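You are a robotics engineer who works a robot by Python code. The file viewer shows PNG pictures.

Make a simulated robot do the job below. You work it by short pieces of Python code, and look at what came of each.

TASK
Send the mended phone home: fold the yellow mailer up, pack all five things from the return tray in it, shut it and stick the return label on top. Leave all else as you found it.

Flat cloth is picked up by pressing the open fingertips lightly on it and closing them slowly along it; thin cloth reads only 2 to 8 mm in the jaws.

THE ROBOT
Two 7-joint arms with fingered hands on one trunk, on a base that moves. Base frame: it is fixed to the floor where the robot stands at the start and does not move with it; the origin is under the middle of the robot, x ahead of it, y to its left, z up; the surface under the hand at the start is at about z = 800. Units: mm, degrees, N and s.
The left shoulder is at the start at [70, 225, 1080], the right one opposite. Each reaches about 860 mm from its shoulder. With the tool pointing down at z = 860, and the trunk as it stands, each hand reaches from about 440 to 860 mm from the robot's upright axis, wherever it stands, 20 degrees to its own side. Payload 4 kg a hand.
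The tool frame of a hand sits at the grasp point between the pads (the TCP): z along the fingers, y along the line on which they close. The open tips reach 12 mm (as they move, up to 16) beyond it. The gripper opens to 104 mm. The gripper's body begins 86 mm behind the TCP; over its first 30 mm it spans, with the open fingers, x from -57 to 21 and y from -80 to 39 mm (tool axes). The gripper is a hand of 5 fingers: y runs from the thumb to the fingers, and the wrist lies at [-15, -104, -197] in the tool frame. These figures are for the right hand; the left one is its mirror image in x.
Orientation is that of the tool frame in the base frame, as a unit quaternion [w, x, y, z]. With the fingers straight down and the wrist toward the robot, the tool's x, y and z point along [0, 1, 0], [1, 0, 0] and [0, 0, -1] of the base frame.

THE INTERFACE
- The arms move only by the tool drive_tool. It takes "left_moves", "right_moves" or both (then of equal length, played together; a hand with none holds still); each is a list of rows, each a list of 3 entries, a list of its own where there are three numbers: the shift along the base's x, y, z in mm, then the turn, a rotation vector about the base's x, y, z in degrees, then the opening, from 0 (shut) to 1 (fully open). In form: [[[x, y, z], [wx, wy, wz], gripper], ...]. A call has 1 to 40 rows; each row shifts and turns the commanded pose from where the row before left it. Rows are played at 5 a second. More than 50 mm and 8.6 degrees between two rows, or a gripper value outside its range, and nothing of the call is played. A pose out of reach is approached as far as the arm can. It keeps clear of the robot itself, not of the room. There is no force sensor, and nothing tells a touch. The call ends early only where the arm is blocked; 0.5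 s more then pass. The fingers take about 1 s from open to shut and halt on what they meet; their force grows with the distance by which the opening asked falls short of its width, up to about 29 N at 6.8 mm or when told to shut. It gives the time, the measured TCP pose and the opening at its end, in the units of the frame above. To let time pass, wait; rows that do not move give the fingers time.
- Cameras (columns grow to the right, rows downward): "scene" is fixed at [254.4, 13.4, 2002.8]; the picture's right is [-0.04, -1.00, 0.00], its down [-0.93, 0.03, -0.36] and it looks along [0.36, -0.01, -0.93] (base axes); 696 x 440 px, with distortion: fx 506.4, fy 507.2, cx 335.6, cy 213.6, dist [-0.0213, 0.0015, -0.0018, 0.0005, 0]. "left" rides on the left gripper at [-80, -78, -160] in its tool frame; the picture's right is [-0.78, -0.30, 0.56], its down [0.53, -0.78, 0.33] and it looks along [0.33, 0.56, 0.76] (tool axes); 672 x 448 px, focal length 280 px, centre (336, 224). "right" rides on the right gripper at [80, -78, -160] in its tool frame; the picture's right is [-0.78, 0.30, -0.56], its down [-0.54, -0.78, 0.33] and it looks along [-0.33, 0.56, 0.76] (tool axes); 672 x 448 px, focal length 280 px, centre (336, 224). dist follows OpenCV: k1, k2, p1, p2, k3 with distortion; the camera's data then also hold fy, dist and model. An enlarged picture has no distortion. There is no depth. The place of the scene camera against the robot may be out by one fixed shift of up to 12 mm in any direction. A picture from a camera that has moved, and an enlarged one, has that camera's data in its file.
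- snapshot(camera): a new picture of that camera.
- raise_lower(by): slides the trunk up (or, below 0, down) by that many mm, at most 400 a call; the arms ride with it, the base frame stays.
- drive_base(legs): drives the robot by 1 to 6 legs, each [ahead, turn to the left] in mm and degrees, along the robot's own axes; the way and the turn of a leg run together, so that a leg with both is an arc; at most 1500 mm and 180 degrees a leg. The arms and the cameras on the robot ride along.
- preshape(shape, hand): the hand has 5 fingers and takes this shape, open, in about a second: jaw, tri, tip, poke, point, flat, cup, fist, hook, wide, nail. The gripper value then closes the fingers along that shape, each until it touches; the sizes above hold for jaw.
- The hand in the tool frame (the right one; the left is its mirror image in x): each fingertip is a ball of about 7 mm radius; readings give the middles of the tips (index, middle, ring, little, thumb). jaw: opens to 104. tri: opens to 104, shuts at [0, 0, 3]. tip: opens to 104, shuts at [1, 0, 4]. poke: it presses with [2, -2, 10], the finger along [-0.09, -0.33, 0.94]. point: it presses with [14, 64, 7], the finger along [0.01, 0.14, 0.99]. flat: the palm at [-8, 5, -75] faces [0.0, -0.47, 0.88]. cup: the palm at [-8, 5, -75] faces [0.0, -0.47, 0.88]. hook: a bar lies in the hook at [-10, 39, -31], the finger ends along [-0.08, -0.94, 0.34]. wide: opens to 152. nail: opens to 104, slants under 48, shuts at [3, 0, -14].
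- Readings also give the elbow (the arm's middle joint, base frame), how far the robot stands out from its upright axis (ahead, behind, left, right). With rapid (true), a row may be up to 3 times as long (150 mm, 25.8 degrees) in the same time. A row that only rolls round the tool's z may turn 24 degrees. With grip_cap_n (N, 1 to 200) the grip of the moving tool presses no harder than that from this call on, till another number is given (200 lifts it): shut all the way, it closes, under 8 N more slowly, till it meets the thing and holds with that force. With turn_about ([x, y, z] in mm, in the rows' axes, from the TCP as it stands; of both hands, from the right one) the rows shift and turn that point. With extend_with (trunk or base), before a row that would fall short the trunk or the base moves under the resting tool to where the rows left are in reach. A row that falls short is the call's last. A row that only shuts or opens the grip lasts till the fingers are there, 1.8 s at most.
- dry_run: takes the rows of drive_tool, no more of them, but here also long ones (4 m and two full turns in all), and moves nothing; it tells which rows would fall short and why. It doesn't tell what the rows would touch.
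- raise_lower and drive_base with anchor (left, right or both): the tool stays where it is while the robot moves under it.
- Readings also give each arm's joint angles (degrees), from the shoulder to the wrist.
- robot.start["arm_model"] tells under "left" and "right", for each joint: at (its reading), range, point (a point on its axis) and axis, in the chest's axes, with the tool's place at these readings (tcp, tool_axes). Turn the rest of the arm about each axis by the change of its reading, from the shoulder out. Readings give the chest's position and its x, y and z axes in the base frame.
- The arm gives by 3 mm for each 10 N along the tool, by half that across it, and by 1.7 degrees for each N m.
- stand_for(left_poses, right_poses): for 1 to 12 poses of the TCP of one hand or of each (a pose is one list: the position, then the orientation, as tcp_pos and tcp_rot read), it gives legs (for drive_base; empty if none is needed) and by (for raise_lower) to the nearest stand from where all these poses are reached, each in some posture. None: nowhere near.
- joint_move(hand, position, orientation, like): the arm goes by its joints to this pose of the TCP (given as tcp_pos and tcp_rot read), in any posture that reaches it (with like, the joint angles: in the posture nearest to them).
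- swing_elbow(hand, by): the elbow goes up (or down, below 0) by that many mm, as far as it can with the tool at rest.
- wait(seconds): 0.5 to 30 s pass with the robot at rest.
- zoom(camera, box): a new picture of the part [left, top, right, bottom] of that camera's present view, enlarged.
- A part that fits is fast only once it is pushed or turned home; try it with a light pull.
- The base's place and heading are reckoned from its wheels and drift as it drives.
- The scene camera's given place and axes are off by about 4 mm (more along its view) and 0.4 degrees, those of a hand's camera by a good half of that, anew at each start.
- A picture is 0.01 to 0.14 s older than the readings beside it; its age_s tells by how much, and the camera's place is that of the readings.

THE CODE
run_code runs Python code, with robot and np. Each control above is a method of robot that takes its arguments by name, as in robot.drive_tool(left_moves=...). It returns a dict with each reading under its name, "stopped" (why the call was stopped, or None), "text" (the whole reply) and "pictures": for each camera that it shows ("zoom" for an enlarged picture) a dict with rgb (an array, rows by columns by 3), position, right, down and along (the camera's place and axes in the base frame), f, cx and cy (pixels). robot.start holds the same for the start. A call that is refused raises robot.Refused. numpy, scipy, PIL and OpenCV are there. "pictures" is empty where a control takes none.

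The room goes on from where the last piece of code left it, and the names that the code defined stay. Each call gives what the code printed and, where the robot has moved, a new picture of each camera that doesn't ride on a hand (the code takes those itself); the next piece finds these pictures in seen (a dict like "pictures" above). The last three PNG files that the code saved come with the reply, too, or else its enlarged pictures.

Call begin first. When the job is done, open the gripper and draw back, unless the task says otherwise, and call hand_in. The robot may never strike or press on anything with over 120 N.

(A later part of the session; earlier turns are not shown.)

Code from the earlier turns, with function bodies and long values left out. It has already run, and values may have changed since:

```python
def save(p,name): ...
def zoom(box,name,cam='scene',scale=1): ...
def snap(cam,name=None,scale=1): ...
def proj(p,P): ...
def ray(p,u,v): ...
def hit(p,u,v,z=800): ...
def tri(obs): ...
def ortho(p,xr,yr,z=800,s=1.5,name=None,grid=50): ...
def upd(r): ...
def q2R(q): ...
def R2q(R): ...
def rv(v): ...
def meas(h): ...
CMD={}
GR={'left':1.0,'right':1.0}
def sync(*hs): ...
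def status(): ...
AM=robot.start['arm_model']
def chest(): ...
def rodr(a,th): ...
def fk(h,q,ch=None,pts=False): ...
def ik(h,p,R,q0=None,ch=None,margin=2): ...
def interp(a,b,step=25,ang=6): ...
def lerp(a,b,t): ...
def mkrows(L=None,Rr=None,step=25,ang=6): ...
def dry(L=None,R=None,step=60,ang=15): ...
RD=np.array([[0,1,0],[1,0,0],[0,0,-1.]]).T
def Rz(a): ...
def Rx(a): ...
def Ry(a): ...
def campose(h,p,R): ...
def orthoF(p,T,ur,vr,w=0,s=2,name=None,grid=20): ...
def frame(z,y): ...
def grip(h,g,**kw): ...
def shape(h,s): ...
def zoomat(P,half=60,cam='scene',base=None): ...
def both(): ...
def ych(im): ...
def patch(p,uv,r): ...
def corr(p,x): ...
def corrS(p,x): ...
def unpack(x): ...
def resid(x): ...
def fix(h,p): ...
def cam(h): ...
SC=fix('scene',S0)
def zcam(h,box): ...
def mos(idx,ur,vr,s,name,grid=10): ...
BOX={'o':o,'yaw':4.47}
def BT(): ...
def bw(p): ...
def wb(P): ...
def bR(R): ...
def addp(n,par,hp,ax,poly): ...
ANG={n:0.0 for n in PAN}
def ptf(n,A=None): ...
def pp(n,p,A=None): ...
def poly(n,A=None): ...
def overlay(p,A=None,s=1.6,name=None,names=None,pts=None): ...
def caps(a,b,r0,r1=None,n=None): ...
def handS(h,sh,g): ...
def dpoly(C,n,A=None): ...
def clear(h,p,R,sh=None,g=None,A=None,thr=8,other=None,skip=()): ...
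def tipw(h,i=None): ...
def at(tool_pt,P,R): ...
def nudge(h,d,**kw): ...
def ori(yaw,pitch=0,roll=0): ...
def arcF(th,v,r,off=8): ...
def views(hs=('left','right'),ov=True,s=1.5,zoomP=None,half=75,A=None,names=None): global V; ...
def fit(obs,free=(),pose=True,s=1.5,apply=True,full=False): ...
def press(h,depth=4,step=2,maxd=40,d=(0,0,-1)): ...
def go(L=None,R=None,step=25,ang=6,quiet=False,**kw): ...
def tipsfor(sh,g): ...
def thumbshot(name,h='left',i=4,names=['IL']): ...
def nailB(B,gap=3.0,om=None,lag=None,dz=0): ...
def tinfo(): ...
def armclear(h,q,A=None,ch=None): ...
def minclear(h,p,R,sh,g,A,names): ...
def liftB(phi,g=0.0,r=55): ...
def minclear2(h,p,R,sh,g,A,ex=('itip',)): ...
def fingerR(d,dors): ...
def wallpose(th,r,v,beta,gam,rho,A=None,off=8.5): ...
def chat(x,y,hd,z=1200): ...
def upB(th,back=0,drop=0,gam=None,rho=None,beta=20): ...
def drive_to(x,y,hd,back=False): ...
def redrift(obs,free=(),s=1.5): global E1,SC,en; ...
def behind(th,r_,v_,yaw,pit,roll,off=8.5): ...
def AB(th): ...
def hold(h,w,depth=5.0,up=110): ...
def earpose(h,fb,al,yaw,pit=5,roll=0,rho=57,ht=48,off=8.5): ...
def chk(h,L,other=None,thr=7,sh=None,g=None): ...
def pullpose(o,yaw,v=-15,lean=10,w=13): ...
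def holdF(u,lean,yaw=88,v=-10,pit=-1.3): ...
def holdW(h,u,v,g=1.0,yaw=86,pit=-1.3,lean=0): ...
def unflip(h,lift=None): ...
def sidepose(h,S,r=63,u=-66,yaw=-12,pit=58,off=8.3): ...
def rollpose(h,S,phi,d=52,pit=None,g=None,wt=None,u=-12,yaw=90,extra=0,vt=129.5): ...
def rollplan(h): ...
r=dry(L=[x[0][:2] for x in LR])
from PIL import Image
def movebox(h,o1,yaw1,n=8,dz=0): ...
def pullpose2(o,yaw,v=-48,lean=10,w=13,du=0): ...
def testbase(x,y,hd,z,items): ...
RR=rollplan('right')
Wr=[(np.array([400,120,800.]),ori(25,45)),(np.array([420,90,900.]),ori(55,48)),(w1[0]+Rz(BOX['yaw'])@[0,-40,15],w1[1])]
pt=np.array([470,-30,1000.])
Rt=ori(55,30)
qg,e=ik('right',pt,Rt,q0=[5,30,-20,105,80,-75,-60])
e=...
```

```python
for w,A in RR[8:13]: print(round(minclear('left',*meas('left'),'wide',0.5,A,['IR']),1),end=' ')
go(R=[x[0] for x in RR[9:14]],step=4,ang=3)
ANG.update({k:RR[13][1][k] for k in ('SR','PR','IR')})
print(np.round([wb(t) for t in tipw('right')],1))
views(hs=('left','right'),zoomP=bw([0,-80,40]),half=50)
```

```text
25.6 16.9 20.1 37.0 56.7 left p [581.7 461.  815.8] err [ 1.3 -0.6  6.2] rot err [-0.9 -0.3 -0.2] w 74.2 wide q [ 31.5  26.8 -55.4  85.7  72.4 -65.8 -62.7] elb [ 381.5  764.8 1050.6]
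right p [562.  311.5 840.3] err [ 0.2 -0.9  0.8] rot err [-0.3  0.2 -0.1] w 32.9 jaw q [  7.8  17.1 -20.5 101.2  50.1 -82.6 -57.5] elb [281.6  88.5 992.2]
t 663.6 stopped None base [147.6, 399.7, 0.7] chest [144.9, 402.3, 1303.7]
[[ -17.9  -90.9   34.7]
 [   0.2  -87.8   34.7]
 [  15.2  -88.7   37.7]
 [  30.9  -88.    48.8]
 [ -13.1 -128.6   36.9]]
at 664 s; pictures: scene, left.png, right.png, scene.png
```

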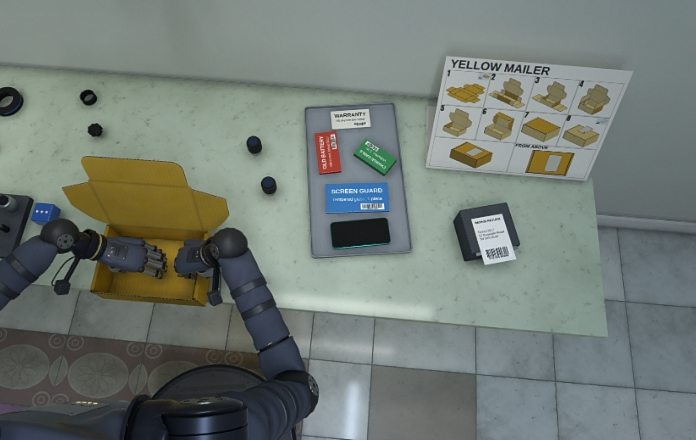

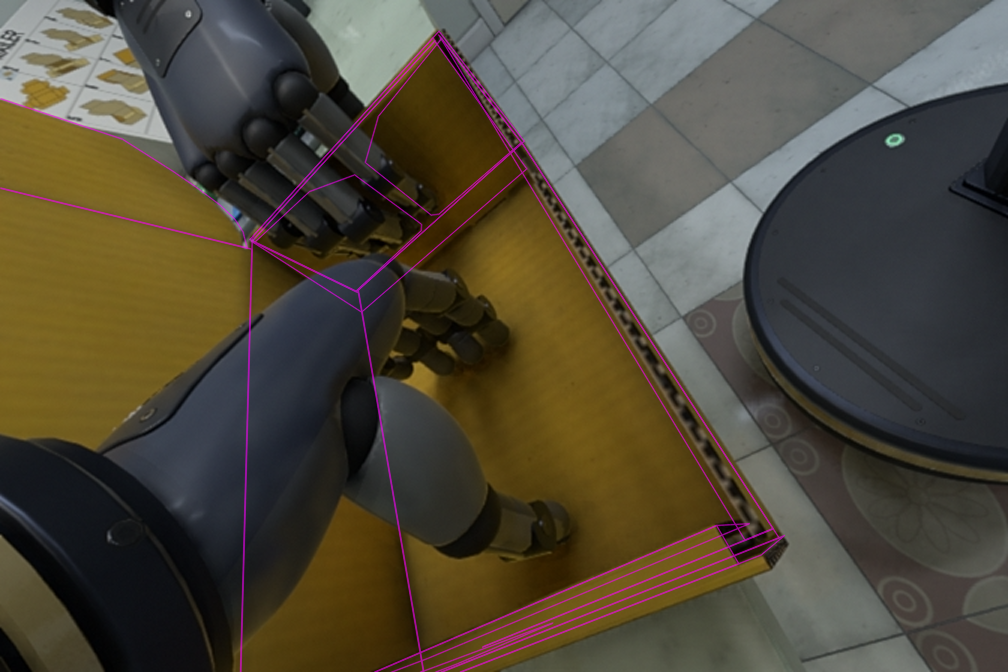

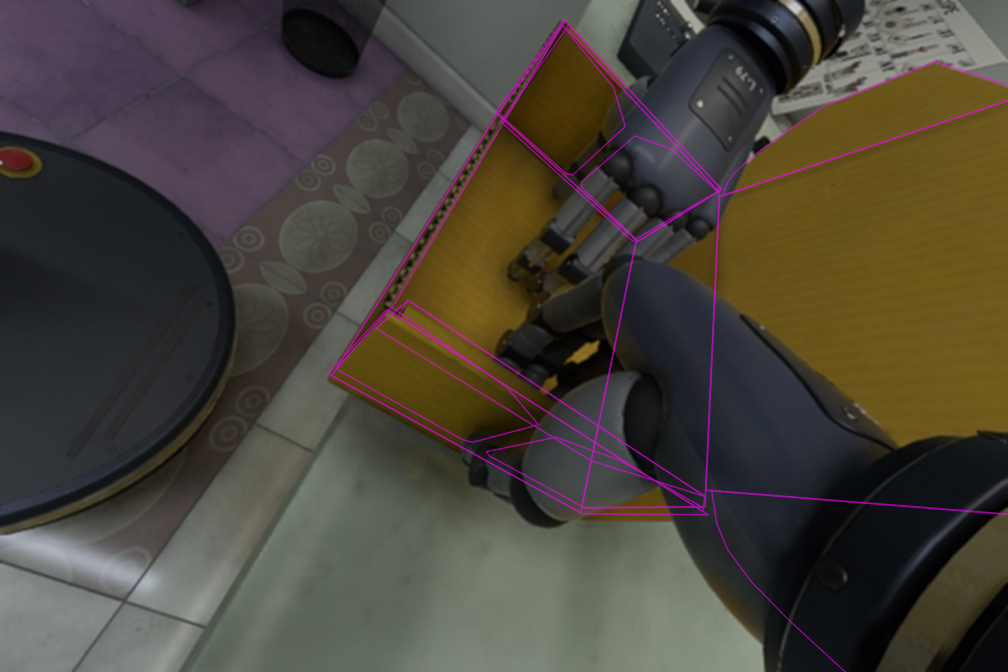

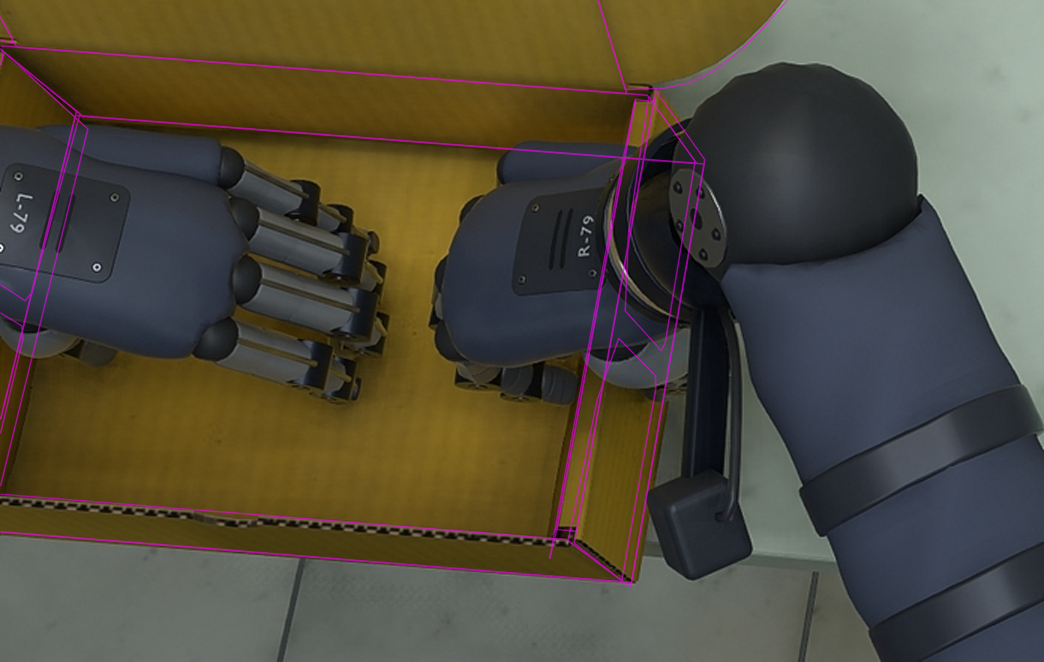

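```python
p,R=CMD['right']; ev=Rz(BOX['yaw'])@np.array([0,1.,0]); g0=GR['right']
steps=[(-1.5,0.5,0.19),(-3,1.5,0.14),(-4.5,2.5,0.09),(-5.5,3.5,0.04),(-5.5,5,0.04),(-5.5,6.5,0.04),(-5.5,8,0.04)]
for dv,dw,g in steps:
    go(R=[(p+ev*dv+[0,0,dw],R,g)],quiet=True)
    e=meas('right')[0]-CMD['right'][0]; T_=np.array([wb(t) for t in tipw('right')])
    print(np.round(e,1),np.round(T_[[0,1,4],1:],1).tolist(), np.round(meas('left')[0]-CMD['left'][0],1))
    if abs(T_[4,1]-T_[0,1])<22.5: break
status()
views(hs=('left','right'),zoomP=bw([0,-80,40]),half=50)
```

```text
[ 0.5 -0.8 -0.7] [[-94.1, 31.2], [-93.9, 33.7], [-128.8, 34.5]] [ 1.2 -0.6  6.2]
[-0.3 -0.4 -0.2] [[-95.3, 32.8], [-95.8, 35.1], [-128.2, 35.8]] [ 1.2 -0.5  6.2]
[-0.7  0.1 -0.4] [[-98.6, 34.9], [-97.1, 35.2], [-128.7, 36.6]] [ 1.3 -0.5  6.2]
[-0.3 -1.  -2.3] [[-100.6, 34.9], [-100.3, 35.3], [-128.5, 36.9]] [ 1.3 -0.7  6.2]
[ 0.2 -2.3 -3.4] [[-106.7, 35.5], [-106.1, 35.9], [-124.9, 37.5]] [ 1.8 -0.8  5.4]
left p [582.2 460.8 815. ] err [ 1.8 -0.8  5.4] rot err [-1.  -0.3 -0.2] w 73.6 wide q [ 31.5  26.8 -55.3  85.8  72.4 -65.8 -62.7] elb [ 381.5  764.8 1050.6]
right p [561.3 304.6 841.1] err [ 0.2 -2.3 -3.4] rot err [-0.2  0.3  0.1] w 12.3 jaw q [  7.6  17.8 -20.  101.7  50.9 -82.9 -57.8] elb [280.7  83.7 993.6]
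t 667.4 stopped None base [147.6, 399.7, 0.7] chest [145.5, 402.1, 1303.7]
at 667 s; pictures: scene, left.png, right.png, scene.png
```

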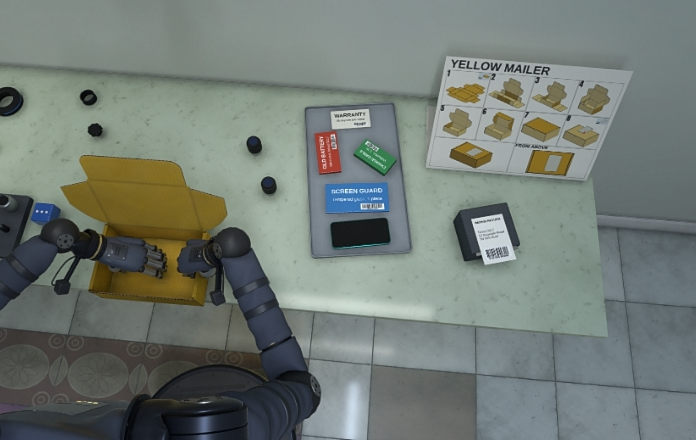

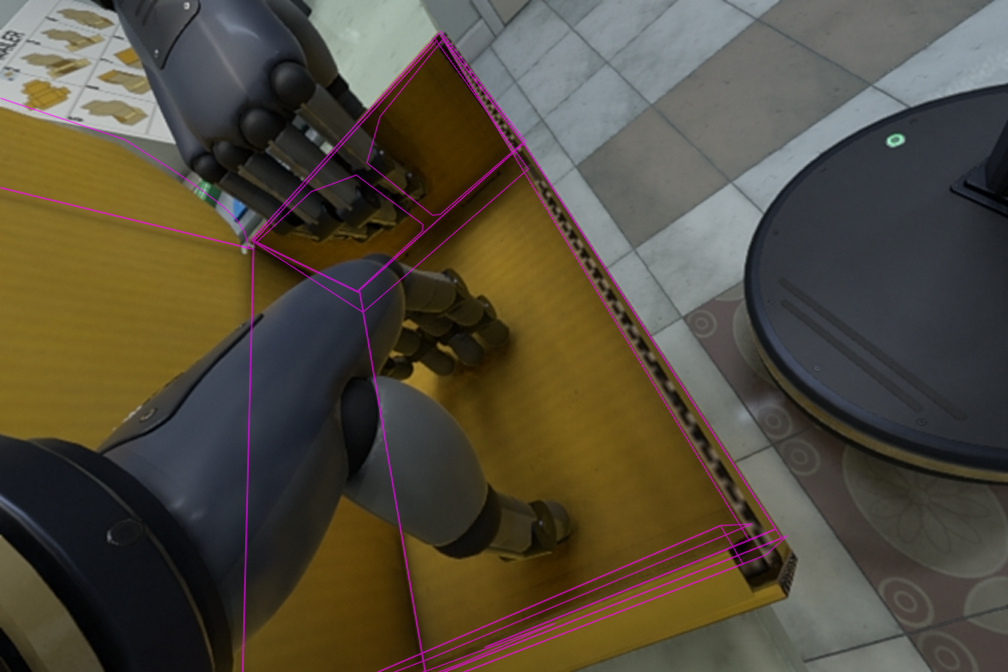

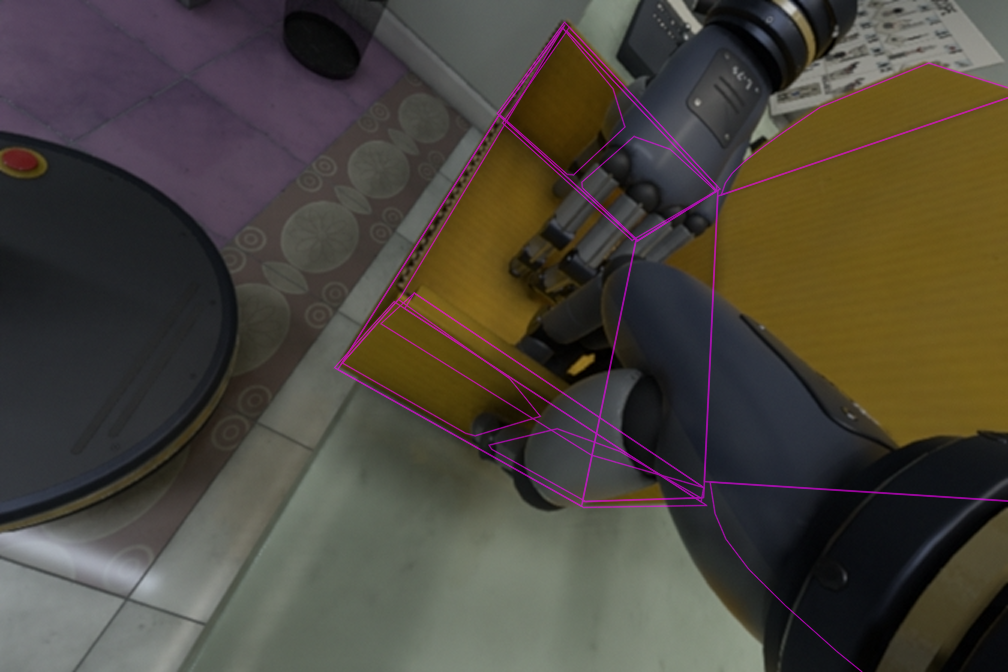

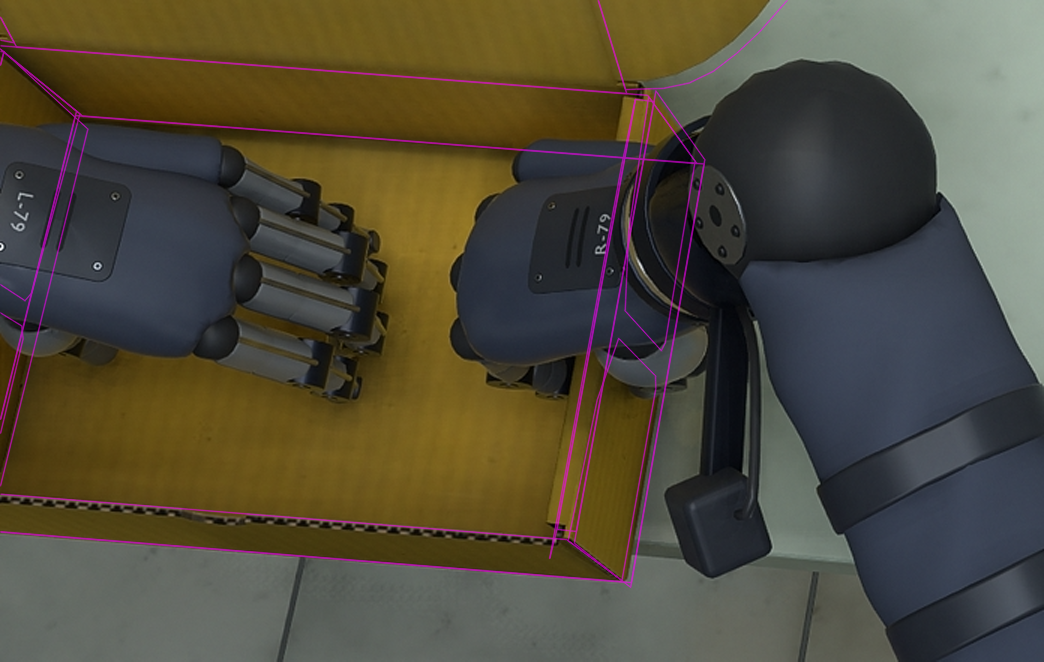

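```python
for i in range(7):
    nudge('right',np.array([0,0,-1.5]),quiet=True)
    e=meas('right')[0]-CMD['right'][0]; T_=np.array([wb(t) for t in tipw('right')])
    print(np.round(e,1),np.round(T_[[0,1,4],1:],1).tolist())
    if e[2]>2.2: break
p,R=CMD['right']
go(R=[(p,R,0.2),(p+[0,2,0],R,0.3),(p+[0,4,0],R,0.45)],quiet=True)
go(R=[(p+[0,4,75],R),(p+[-10,-30,160],R)],step=12)
ANG.update(SR=90,PR=90,IR=90)
views(hs=('left',),zoomP=bw([0,-80,40]),half=50)
z=zcam('left',[200,60,440,220]); Image.fromarray(z['rgb']).resize((1008,672)).save('a.png')
```

```text
[ 0.9 -0.6 -2. ] [[-107.1, 35.4], [-104.6, 36.4], [-124.5, 37.1]]
[ 0.6 -0.3 -0.1] [[-106.6, 35.2], [-104.4, 36.8], [-125.7, 36.0]]
[ 0.6 -0.1  1. ] [[-106.3, 35.4], [-104.2, 36.5], [-125.5, 35.5]]
[-0.4  0.4  2.5] [[-106.5, 34.8], [-105.5, 36.3], [-126.2, 35.0]]
left p [581.5 460.4 815.7] err [ 1.1 -1.2  6.1] rot err [-1.  -0.3 -0.2] w 74.5 wide q [ 31.5  26.9 -55.3  85.9  72.6 -65.8 -62.7] elb [ 379.1  765.6 1047.7]
right p [552.6 278.7 996.8] err [ 1.5  1.8 -1.7] rot err [-0.1 -0.   0.1] w 45.4 jaw q [ 17.9  25.7 -15.8 120.6  64.2 -99.6 -38.4] elb [ 332.1   42.2 1022.6]
t 675.6 stopped None base [147.6, 399.7, 0.7] chest [146.0, 402.2, 1303.2]
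at 676 s; pictures: scene, left.png, scene.png, a.png
```

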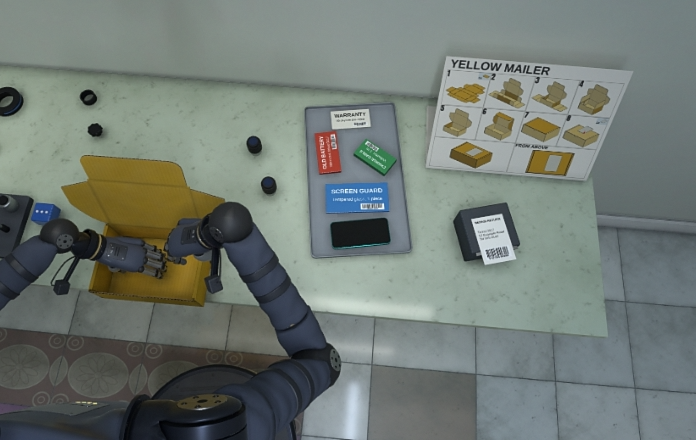

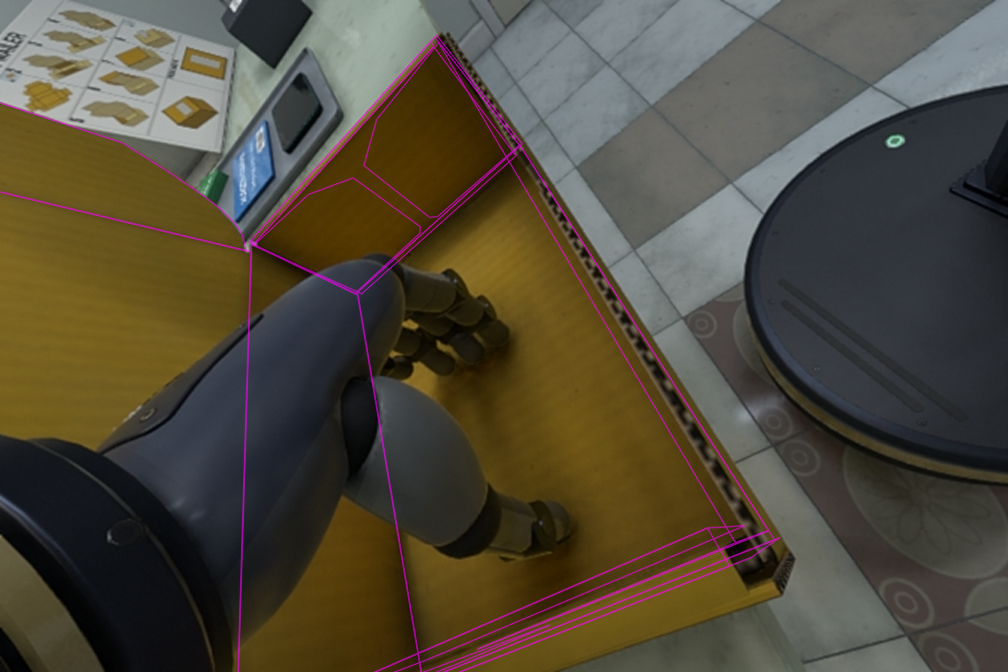

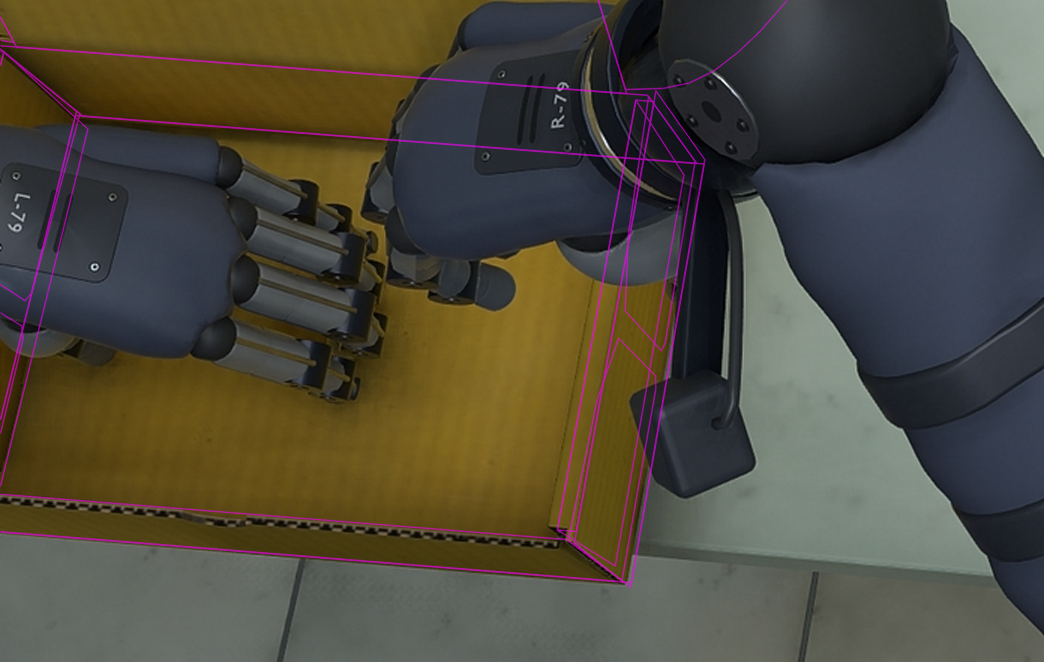

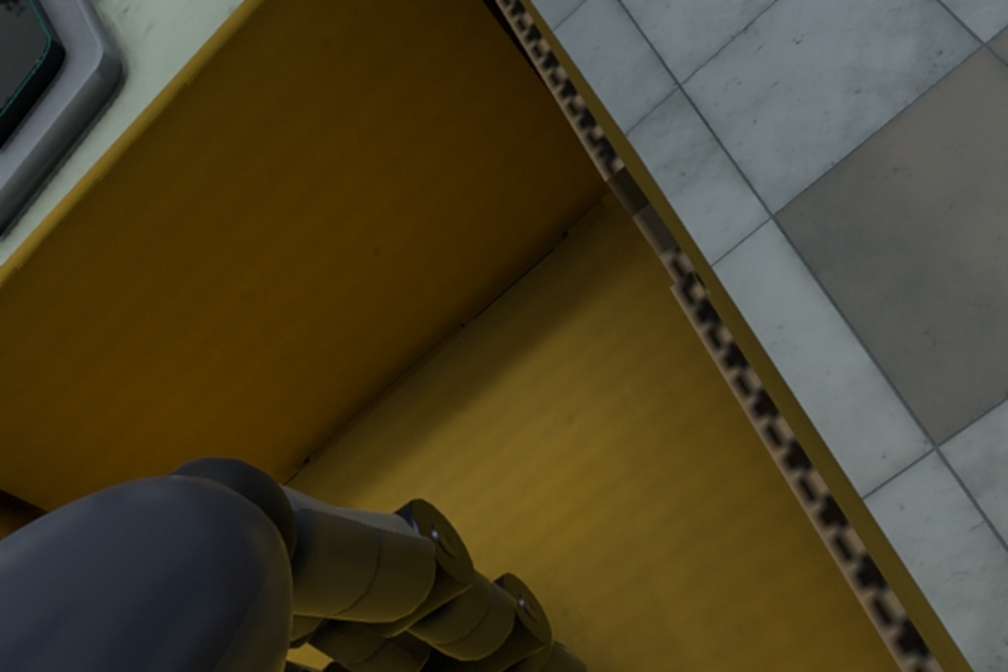

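```python
p,R=CMD['left']
go(L=[(p+[0,0,14],R),(p+[0,0,150],R),(p+[-30,150,240],R)],step=18,quiet=True)
p,R=CMD['right']
go(R=[(np.array([600,-40,1060.]),Rz(40)@RD)])
zs=fix('scene',zoomat([830,-60,810],95,base=SC)); Image.fromarray(zs['rgb']).resize((1392,880)).save('a.png')
pr=cam('right'); Image.fromarray(pr['rgb']).resize((1344,896)).save('b.png')
```

```text
left p [ 549.6  609.5 1050.2] err [-0.8 -2.1  0.6] rot err [-0.   0.1 -0.3] w 74.2 wide q [ 39.1  54.8 -35.4 114.9  97.7 -87.3 -51.8] elb [ 349.8  893.4 1155.1]
right p [ 601.7  -40.7 1057.3] err [ 1.7 -0.7 -2.7] rot err [0.3 0.1 0.4] w 45.7 jaw q [  7.1  49.9  23.4 101.9  76.  -94.3 -37.2] elb [ 268.6  -78.  1100.5]
t 683.6 stopped None base [147.6, 399.7, 0.7] chest [147.7, 400.6, 1302.4]
at 684 s; pictures: scene, a.png, b.png
```

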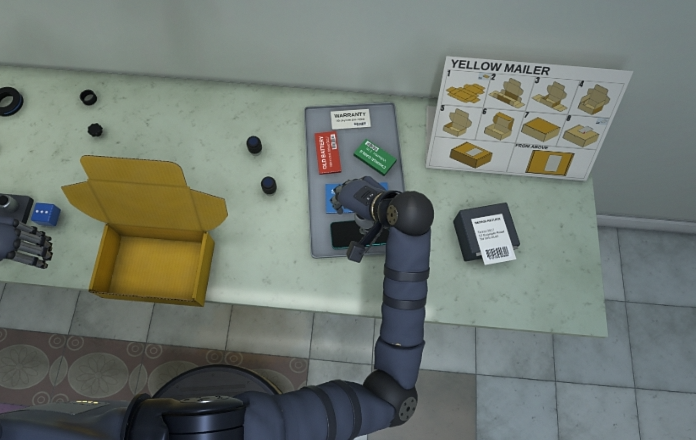

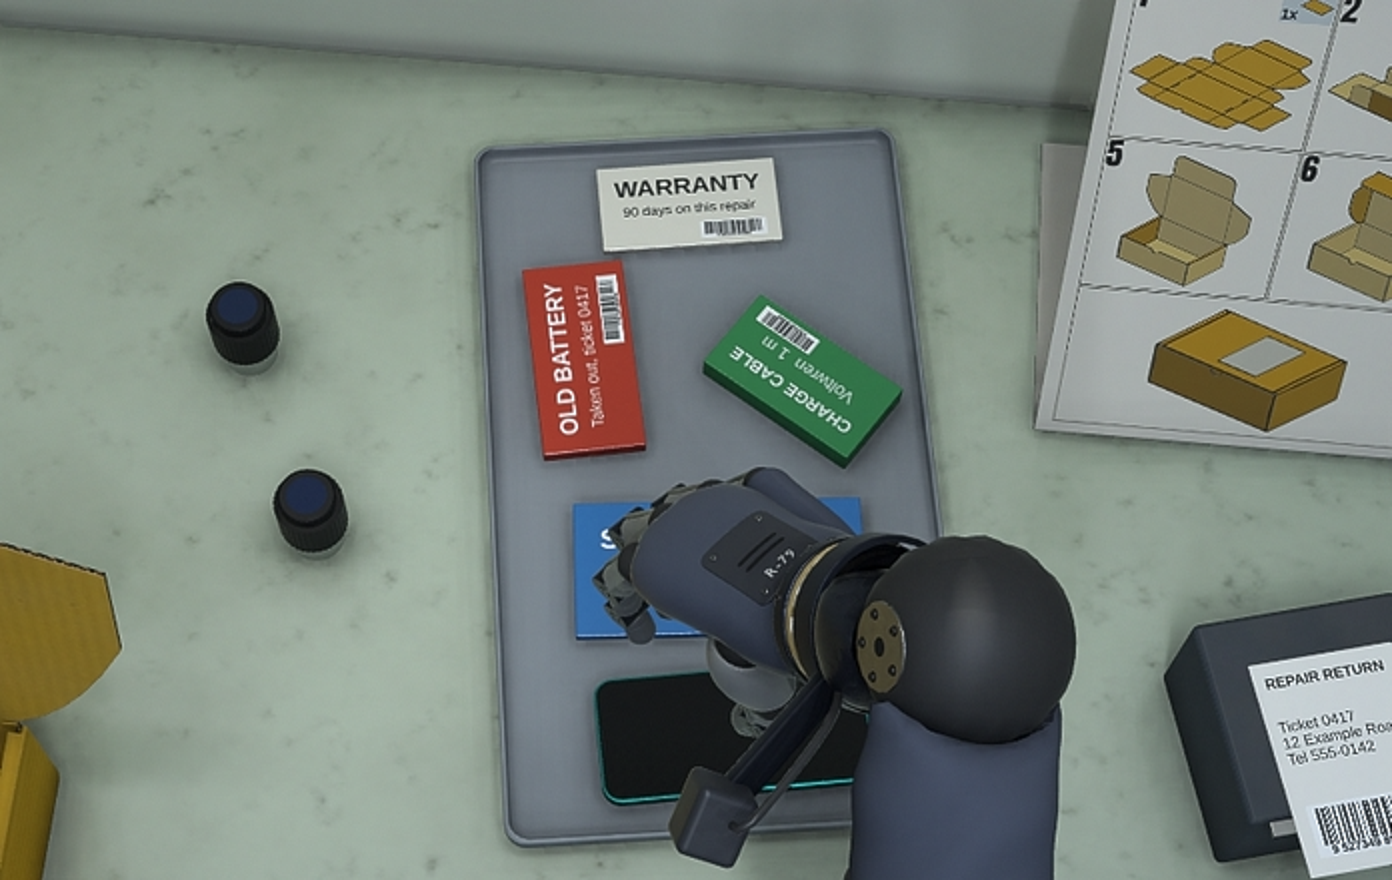

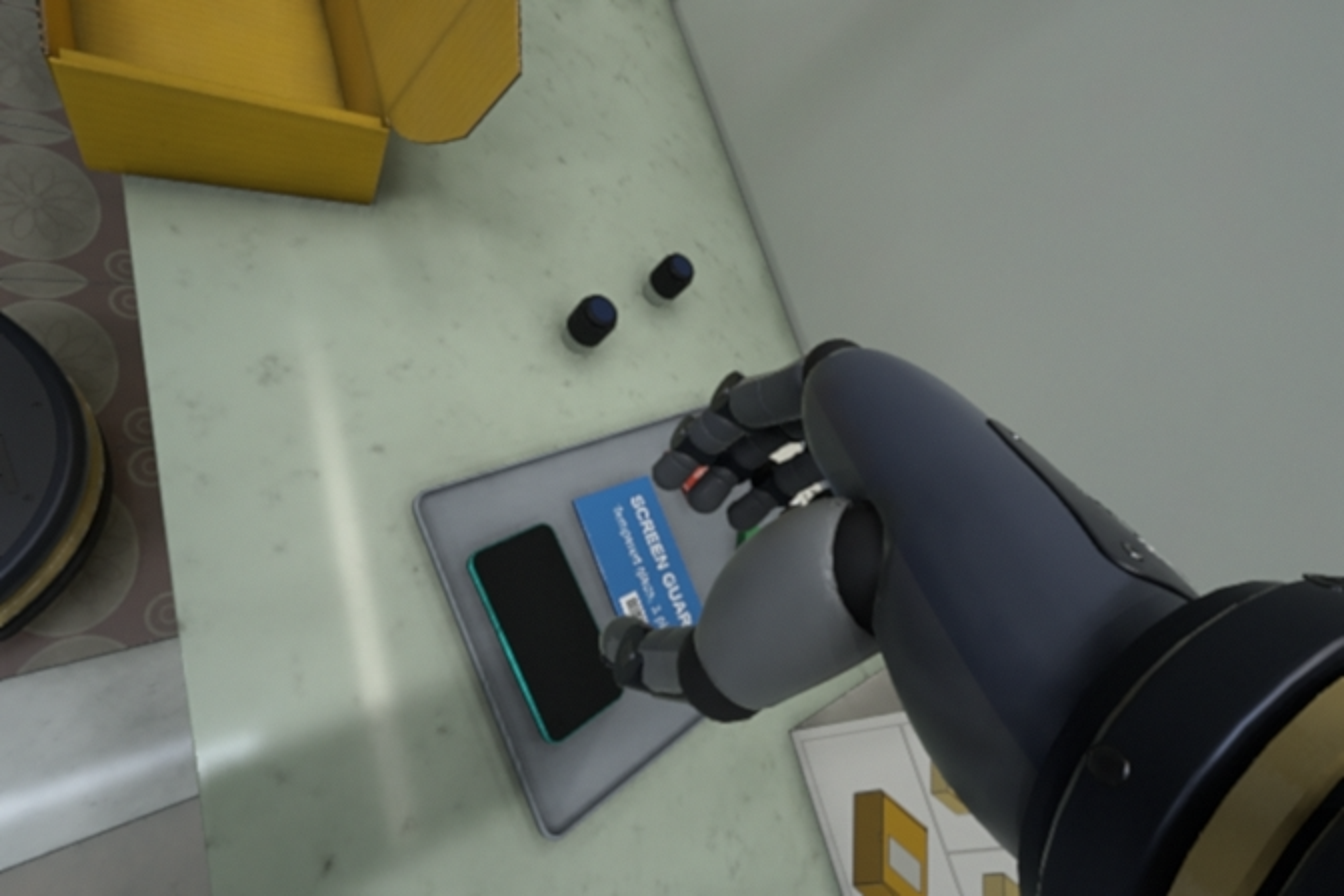

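```python
picks=[(np.array([665,-62,812.]),Rz(3)@RD),(np.array([763,-58,810.]),Rz(0)@RD),(np.array([897,13,815.]),Rz(95)@RD),(np.array([878,-112,820.]),Rz(-37)@RD),(np.array([998,-52,808.]),Rz(3)@RD),
       (np.array([597,420,815.]),Rz(-7)@RD),(np.array([597,420,940.]),Rz(-7)@RD),(np.array([665,-62,940.]),Rz(3)@RD)]
r=robot.stand_for(right_poses=[[p.tolist(),R2q(R)] for p,R in picks]); print(r['text'])
print([l for l in robot.wait(seconds=0.5)['text'].split('\n') if 'stands out' in l or 'trunk' in l])
for b in [(235,200,0,1200),(260,170,0,1200),(260,150,10,1200),(270,130,15,1200),(240,130,20,1200),(280,150,10,1250)]:
    ch=chat(*b); print(b)
    for p,R in picks:
        best=None
        for q0 in ([20,30,-30,100,60,-70,-20],[40,30,-30,60,20,-50,30],[30,60,-60,80,20,-40,40]):
            q,e=ik('right',p,R,q0=q0,ch=ch)
            if best is None or e<best[1]-0.5: best=(q,e)
        print('   ',np.round(p),best[0].round(),round(best[1]))
```

```text
Traceback (most recent call last):
  File "code126", line 3, in <module>
    r=robot.stand_for(right_poses=[[p.tolist(),R2q(R)] for p,R in picks]); print(r['text'])
Refused: a pose must be a list of 7 entries
at 684 s; pictures: none, as the robot has not moved
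```

```python
r=robot.stand_for(right_poses=[p.tolist()+list(R2q(R)) for p,R in picks]); print(r['text'])
print([l for l in robot.wait(seconds=0.5)['text'].split('\n') if 'stands out' in l or 'trunk' in l])
for b in [(235,200,0,1200),(260,170,0,1200),(260,150,10,1200),(270,130,15,1200),(240,130,20,1200),(280,150,10,1250)]:
    ch=chat(*b); print(b)
    for p,R in picks:
        best=None
        for q0 in ([20,30,-30,100,60,-70,-20],[40,30,-30,60,20,-50,30],[30,60,-60,80,20,-40,40]):
            q,e=ik('right',p,R,q0=q0,ch=ch)
            if best is None or e<best[1]-0.5: best=(q,e)
        print('   ',np.round(p),best[0].round(),round(best[1]))
```

```text
legs: [[0.0, -26.6], [167.7, 0.0], [0.0, 41.6]]
by: -200.0
['trunk travel left (down, up): [-798.0, 142.0]', 'stands out: [520.0, 270.0, 569.0, 578.0]']
(235, 200, 0, 1200)
    [665. -62. 812.] [ -8.  26.  -3. 126.  18. -78.  15.] 0
    [763. -58. 810.] [ 11.  29. -15. 109.  19. -75.  23.] 0
    [897.  13. 815.] [  70.    8.  -35.    7.   73.  -83. -105.] 4
    [ 878. -112.  820.] [ 34.  21. -22.  80.   1. -82.  52.] 0
    [998. -52. 808.] [ 58.  14. -35.  35.  34. -49.   5.] 0
    [597. 420. 815.] [  36.  -21.  -83.   80.   -3. -105.   88.] 0
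    [597. 420. 940.] [  72.  -21.  -90.   92.   38. -111.  110.] 8
    [665. -62. 940.] [   9.   35.   -2.  137.   31. -101.   25.] 0
(260, 170, 0, 1200)
    [665. -62. 812.] [-10.  29. -10. 131.  13. -78.  24.] 0
    [763. -58. 810.] [  8.  26. -17. 114.  14. -78.  25.] 0
    [897.  13. 815.] [ 58.  13. -32.  36.  70. -87. -90.] 0
    [ 878. -112.  820.] [ 30.  19. -22.  87.  -2. -87.  53.] 0
    [998. -52. 808.] [ 51.  15. -32.  50.  26. -56.  12.] 0
    [597. 420. 815.] [  41.  -21.  -90.   82.    4. -103.   97.] 20
    [597. 420. 940.] [  70.  -21.  -90.   94.   37. -108.  111.] 33
    [665. -62. 940.] [   9.   34.   -8.  142.   28. -104.   30.] 4
(260, 150, 10, 1200)
    [665. -62. 812.] [-22.  15.   6. 137.   9. -78.  14.] 0
    [763. -58. 810.] [ -3.  27.  -5. 121.  12. -79.  27.] 0
    [897.  13. 815.] [ 47.  27. -28.  56.  74. -87. -80.] 0
    [ 878. -112.  820.] [ 21.  28. -15.  97.   1. -91.  58.] 0
    [998. -52. 808.] [ 40.  26. -24.  65.  24. -62.  17.] 0
    [597. 420. 815.] [  47.  -21.  -90.   77.   12. -108.  105.] 1
    [597. 420. 940.] [  74.  -21.  -90.   88.   42. -113.  117.] 9
    [665. -62. 940.] [   2.   46.    1.  142.   39. -101.   41.] 32
(270, 130, 15, 1200)
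    [665. -62. 812.] [-29.  15.   7. 141.   6. -77.  19.] 0
    [763. -58. 810.] [-10.  20.   4. 126.   8. -81.  22.] 0
    [897.  13. 815.] [ 40.  33. -25.  66.  77. -85. -74.] 0
    [ 878. -112.  820.] [ 14.  31. -10. 103.   0. -93.  61.] 0
    [998. -52. 808.] [ 33.  30. -18.  74.  23. -65.  21.] 0
    [597. 420. 815.] [  43.  -21.  -84.   75.    5. -110.  103.] 0
    [597. 420. 940.] [  77.  -21.  -92.   86.   47. -113.  122.] 5
    [665. -62. 940.] [  -1.   47.    5.  142.   42. -104.   43.] 52
(240, 130, 20, 1200)
    [665. -62. 812.] [-30.  22.  11. 139.  10. -75.  27.] 0
    [763. -58. 810.] [-10.  20.  10. 124.  10. -81.  21.] 0
    [897.  13. 815.] [ 40.  37. -22.  61.  78. -85. -77.] 0
    [ 878. -112.  820.] [ 13.  29.  -0. 100.  -2. -91.  56.] 0
    [998. -52. 808.] [ 33.  35. -16.  70.  26. -62.  20.] 0
    [597. 420. 815.] [  26.  -21.  -61.   78.  -24. -107.   82.] 0
    [597. 420. 940.] [  78.  -14.  -91.   87.   48. -113.  122.] 0
    [665. -62. 940.] [  -9.   43.   18.  142.   40. -104.   37.] 42
(280, 150, 10, 1250)
    [665. -62. 812.] [-29.  29.  -3. 132.   5. -65.  31.] 0
    [763. -58. 810.] [-10.  18.  -0. 118.   6. -71.  19.] 0
    [897.  13. 815.] [ 41.  27. -28.  56.  74. -82. -83.] 0
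    [ 878. -112.  820.] [ 14.  23. -10.  95.  -6. -84.  56.] 0
    [998. -52. 808.] [ 35.  25. -22.  64.  22. -56.  17.] 0
    [597. 420. 815.] [  38.  -21.  -90.   73.    2. -103.  104.] 3
    [597. 420. 940.] [  63.  -21.  -93.   88.   32. -113.  116.] 11
    [665. -62. 940.] [-13.  42.   2. 142.  28. -90.  37.] 32
at 684 s; pictures: scene
```

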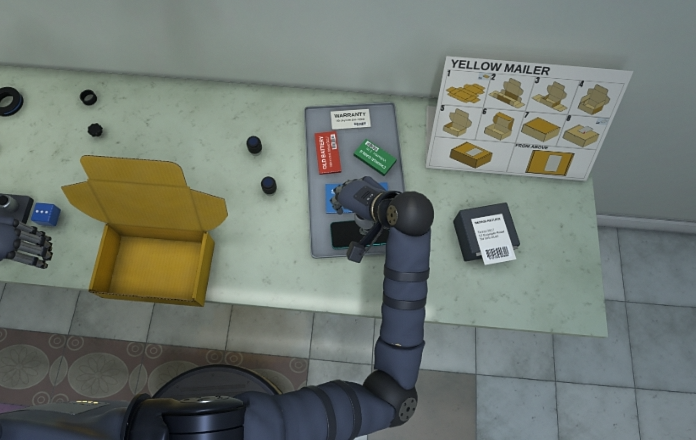

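```python
def marg(h,q):
    rg=np.array(AM[h]['range']); return np.minimum(q-rg[:,0],rg[:,1]-q).min()
def ikm(h,p,R,ch,q0s=([20,30,-30,100,60,-70,-20],[50,20,-50,70,20,-70,40])):
    for m in (20,12,6,2):
        for q0 in q0s:
            q,e=ik(h,p,R,q0=q0,ch=ch,margin=m)
            if e<1: return q,m
    return q,-e
for b in [(290,320,15,1100),(290,290,0,1150),(270,280,0,1150),(290,280,-7,1180),(290,270,5,1180),(270,300,0,1120),(290,310,0,1160)]:
    ch=chat(*b); print(b,[round(ikm('right',p,R,ch)[1]) for p,R in picks])
```

```text
(290, 320, 15, 1100) [6, 12, 20, 20, 20, 12, 12, 2]
(290, 290, 0, 1150) [6, 20, 20, 20, 20, 6, 6, 2]
(270, 280, 0, 1150) [12, 20, 20, 20, 20, 6, 6, 2]
(290, 280, -7, 1180) [12, 20, 20, 20, 20, 6, 2, 6]
(290, 270, 5, 1180) [6, 20, 20, 20, 20, 6, 6, -12]
(270, 300, 0, 1120) [6, 20, 20, 20, 20, 6, 12, 6]
(290, 310, 0, 1160) [12, 20, 20, 20, 20, 6, 6, 2]
at 684 s; pictures: none, as the robot has not moved
```

```python
p,R=CMD['left']
pk=(np.array([147.6+110,399.7+470,1040.]),Rz(-50)@RD)
dry(L=[(np.array([450,800,1050.]),Rz(-75)@RD),pk])
shape('left','jaw')
go(L=[(np.array([450,800,1050.]),Rz(-75)@RD),pk],R=[(np.array([560,-40,1060.]),Rz(20)@RD)])
drive_to(265,300,0)
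status()
```

```text
8 every row is in reach
left fingertips at the last pose, as now bent (base frame): [[282.0, 831.0, 1036.0], [295.0, 841.0, 1036.0], [308.0, 852.0, 1040.0], [321.0, 861.0, 1055.0], [228.0, 905.0, 1037.0]]
left p [ 257.8  868.8 1040.7] err [ 0.2 -0.9  0.7] rot err [-0.2 -0.2 -0.4] w 96.2 jaw q [  54.5  142.9 -101.5  123.7  148.5  -50.1 -111.1] elb [  -0.1  838.3 1446.5]
right p [ 561.7  -39.2 1058.2] err [ 1.7  0.8 -1.8] rot err [0.1 0.1 0.1] w 45.7 jaw q [ -4.8  43.6  35.8 117.2  65.3 -94.1 -18.3] elb [ 217.9  -57.2 1070.6]
t 689.3 stopped None base [147.6, 399.7, 0.7] chest [146.9, 402.5, 1302.4]
[[  0. -41.]
 [154.   0.]
 [  0.  40.]]
None [262.6, 300.0, -0.6]
left p [ 383.3  762.3 1040.2] err [0. 0. 0.] rot err [0. 0. 0.] w 96.2 jaw q [  54.7  143.1 -101.7  123.8  148.3  -49.7 -110.8] elb [ 129.3  736.9 1442.4]
right p [ 667.5 -152.6 1058. ] err [0. 0. 0.] rot err [0. 0. 0.] w 45.7 jaw q [ -4.8  43.6  35.8 117.1  65.4 -94.1 -18.4] elb [ 327.  -163.5 1071.3]
t 694.8 stopped None base [262.6, 300.0, -0.6] chest [263.9, 297.3, 1301.5]
at 695 s; pictures: scene
```

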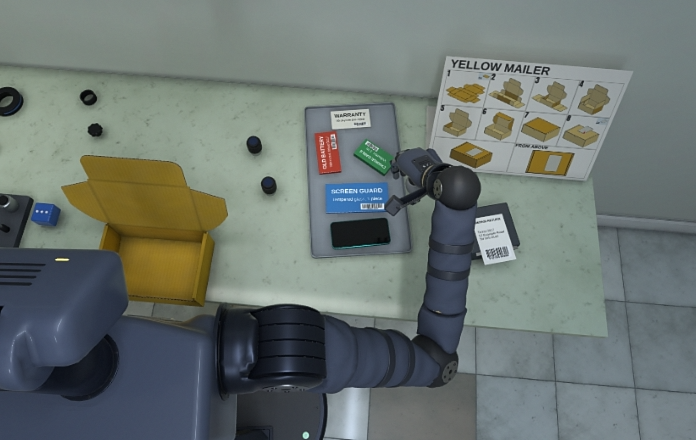

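```python
def zat(h,P,hw=120):
    p=cam(h); u,v=proj(p,np.array(P,float))[0]; hh=hw*2/3
    l=int(np.clip(u-hw,0,672-2*hw)); t=int(np.clip(v-hh,0,448-2*hh))
    return zcam(h,[l,t,l+2*hw,t+int(2*hh)])
def sv(p,name,s=2):
    H,W=p['rgb'].shape[:2]; Image.fromarray(p['rgb']).resize((int(W*s),int(H*s)),Image.BICUBIC).save(name)
go(R=[(np.array([720,-230,1030.]),Rz(20)@RD)],quiet=True)
cB=zat('right',[830,-50,810],170)
go(R=[(np.array([620,-250,1040.]),Rz(20)@RD)],quiet=True)
cS=fix('scene',zoomat([820,-60,810],84,base=SC))
go(R=[(np.array([660,-100,1040.]),Rz(-20)@RD),(np.array([700,90,1000.]),Rz(-55)@RD)])
cA=zat('right',[830,-50,810],170)
sv(cS,'a.png'); sv(cA,'b.png'); sv(cB,'c.png')
```

```text
left p [ 382.8  760.  1041.2] err [-0.5 -2.3  1. ] rot err [ 0.  -0.  -0.1] w 96.2 jaw q [  54.7  143.2 -101.6  123.8  148.4  -49.9 -110.7] elb [ 125.5  735.3 1446.6]
right p [ 701.8   90.5 1000.3] err [1.8 0.5 0.3] rot err [ 0.1  0.3 -0.1] w 45.7 jaw q [  69.9   42.4  -89.   125.2   44.3 -114.9  132.1] elb [ 573.3 -136.2 1214. ]
t 704.4 stopped None base [262.6, 300.0, -0.6] chest [262.8, 296.5, 1302.3]
at 705 s; pictures: scene, a.png, b.png, c.png
```

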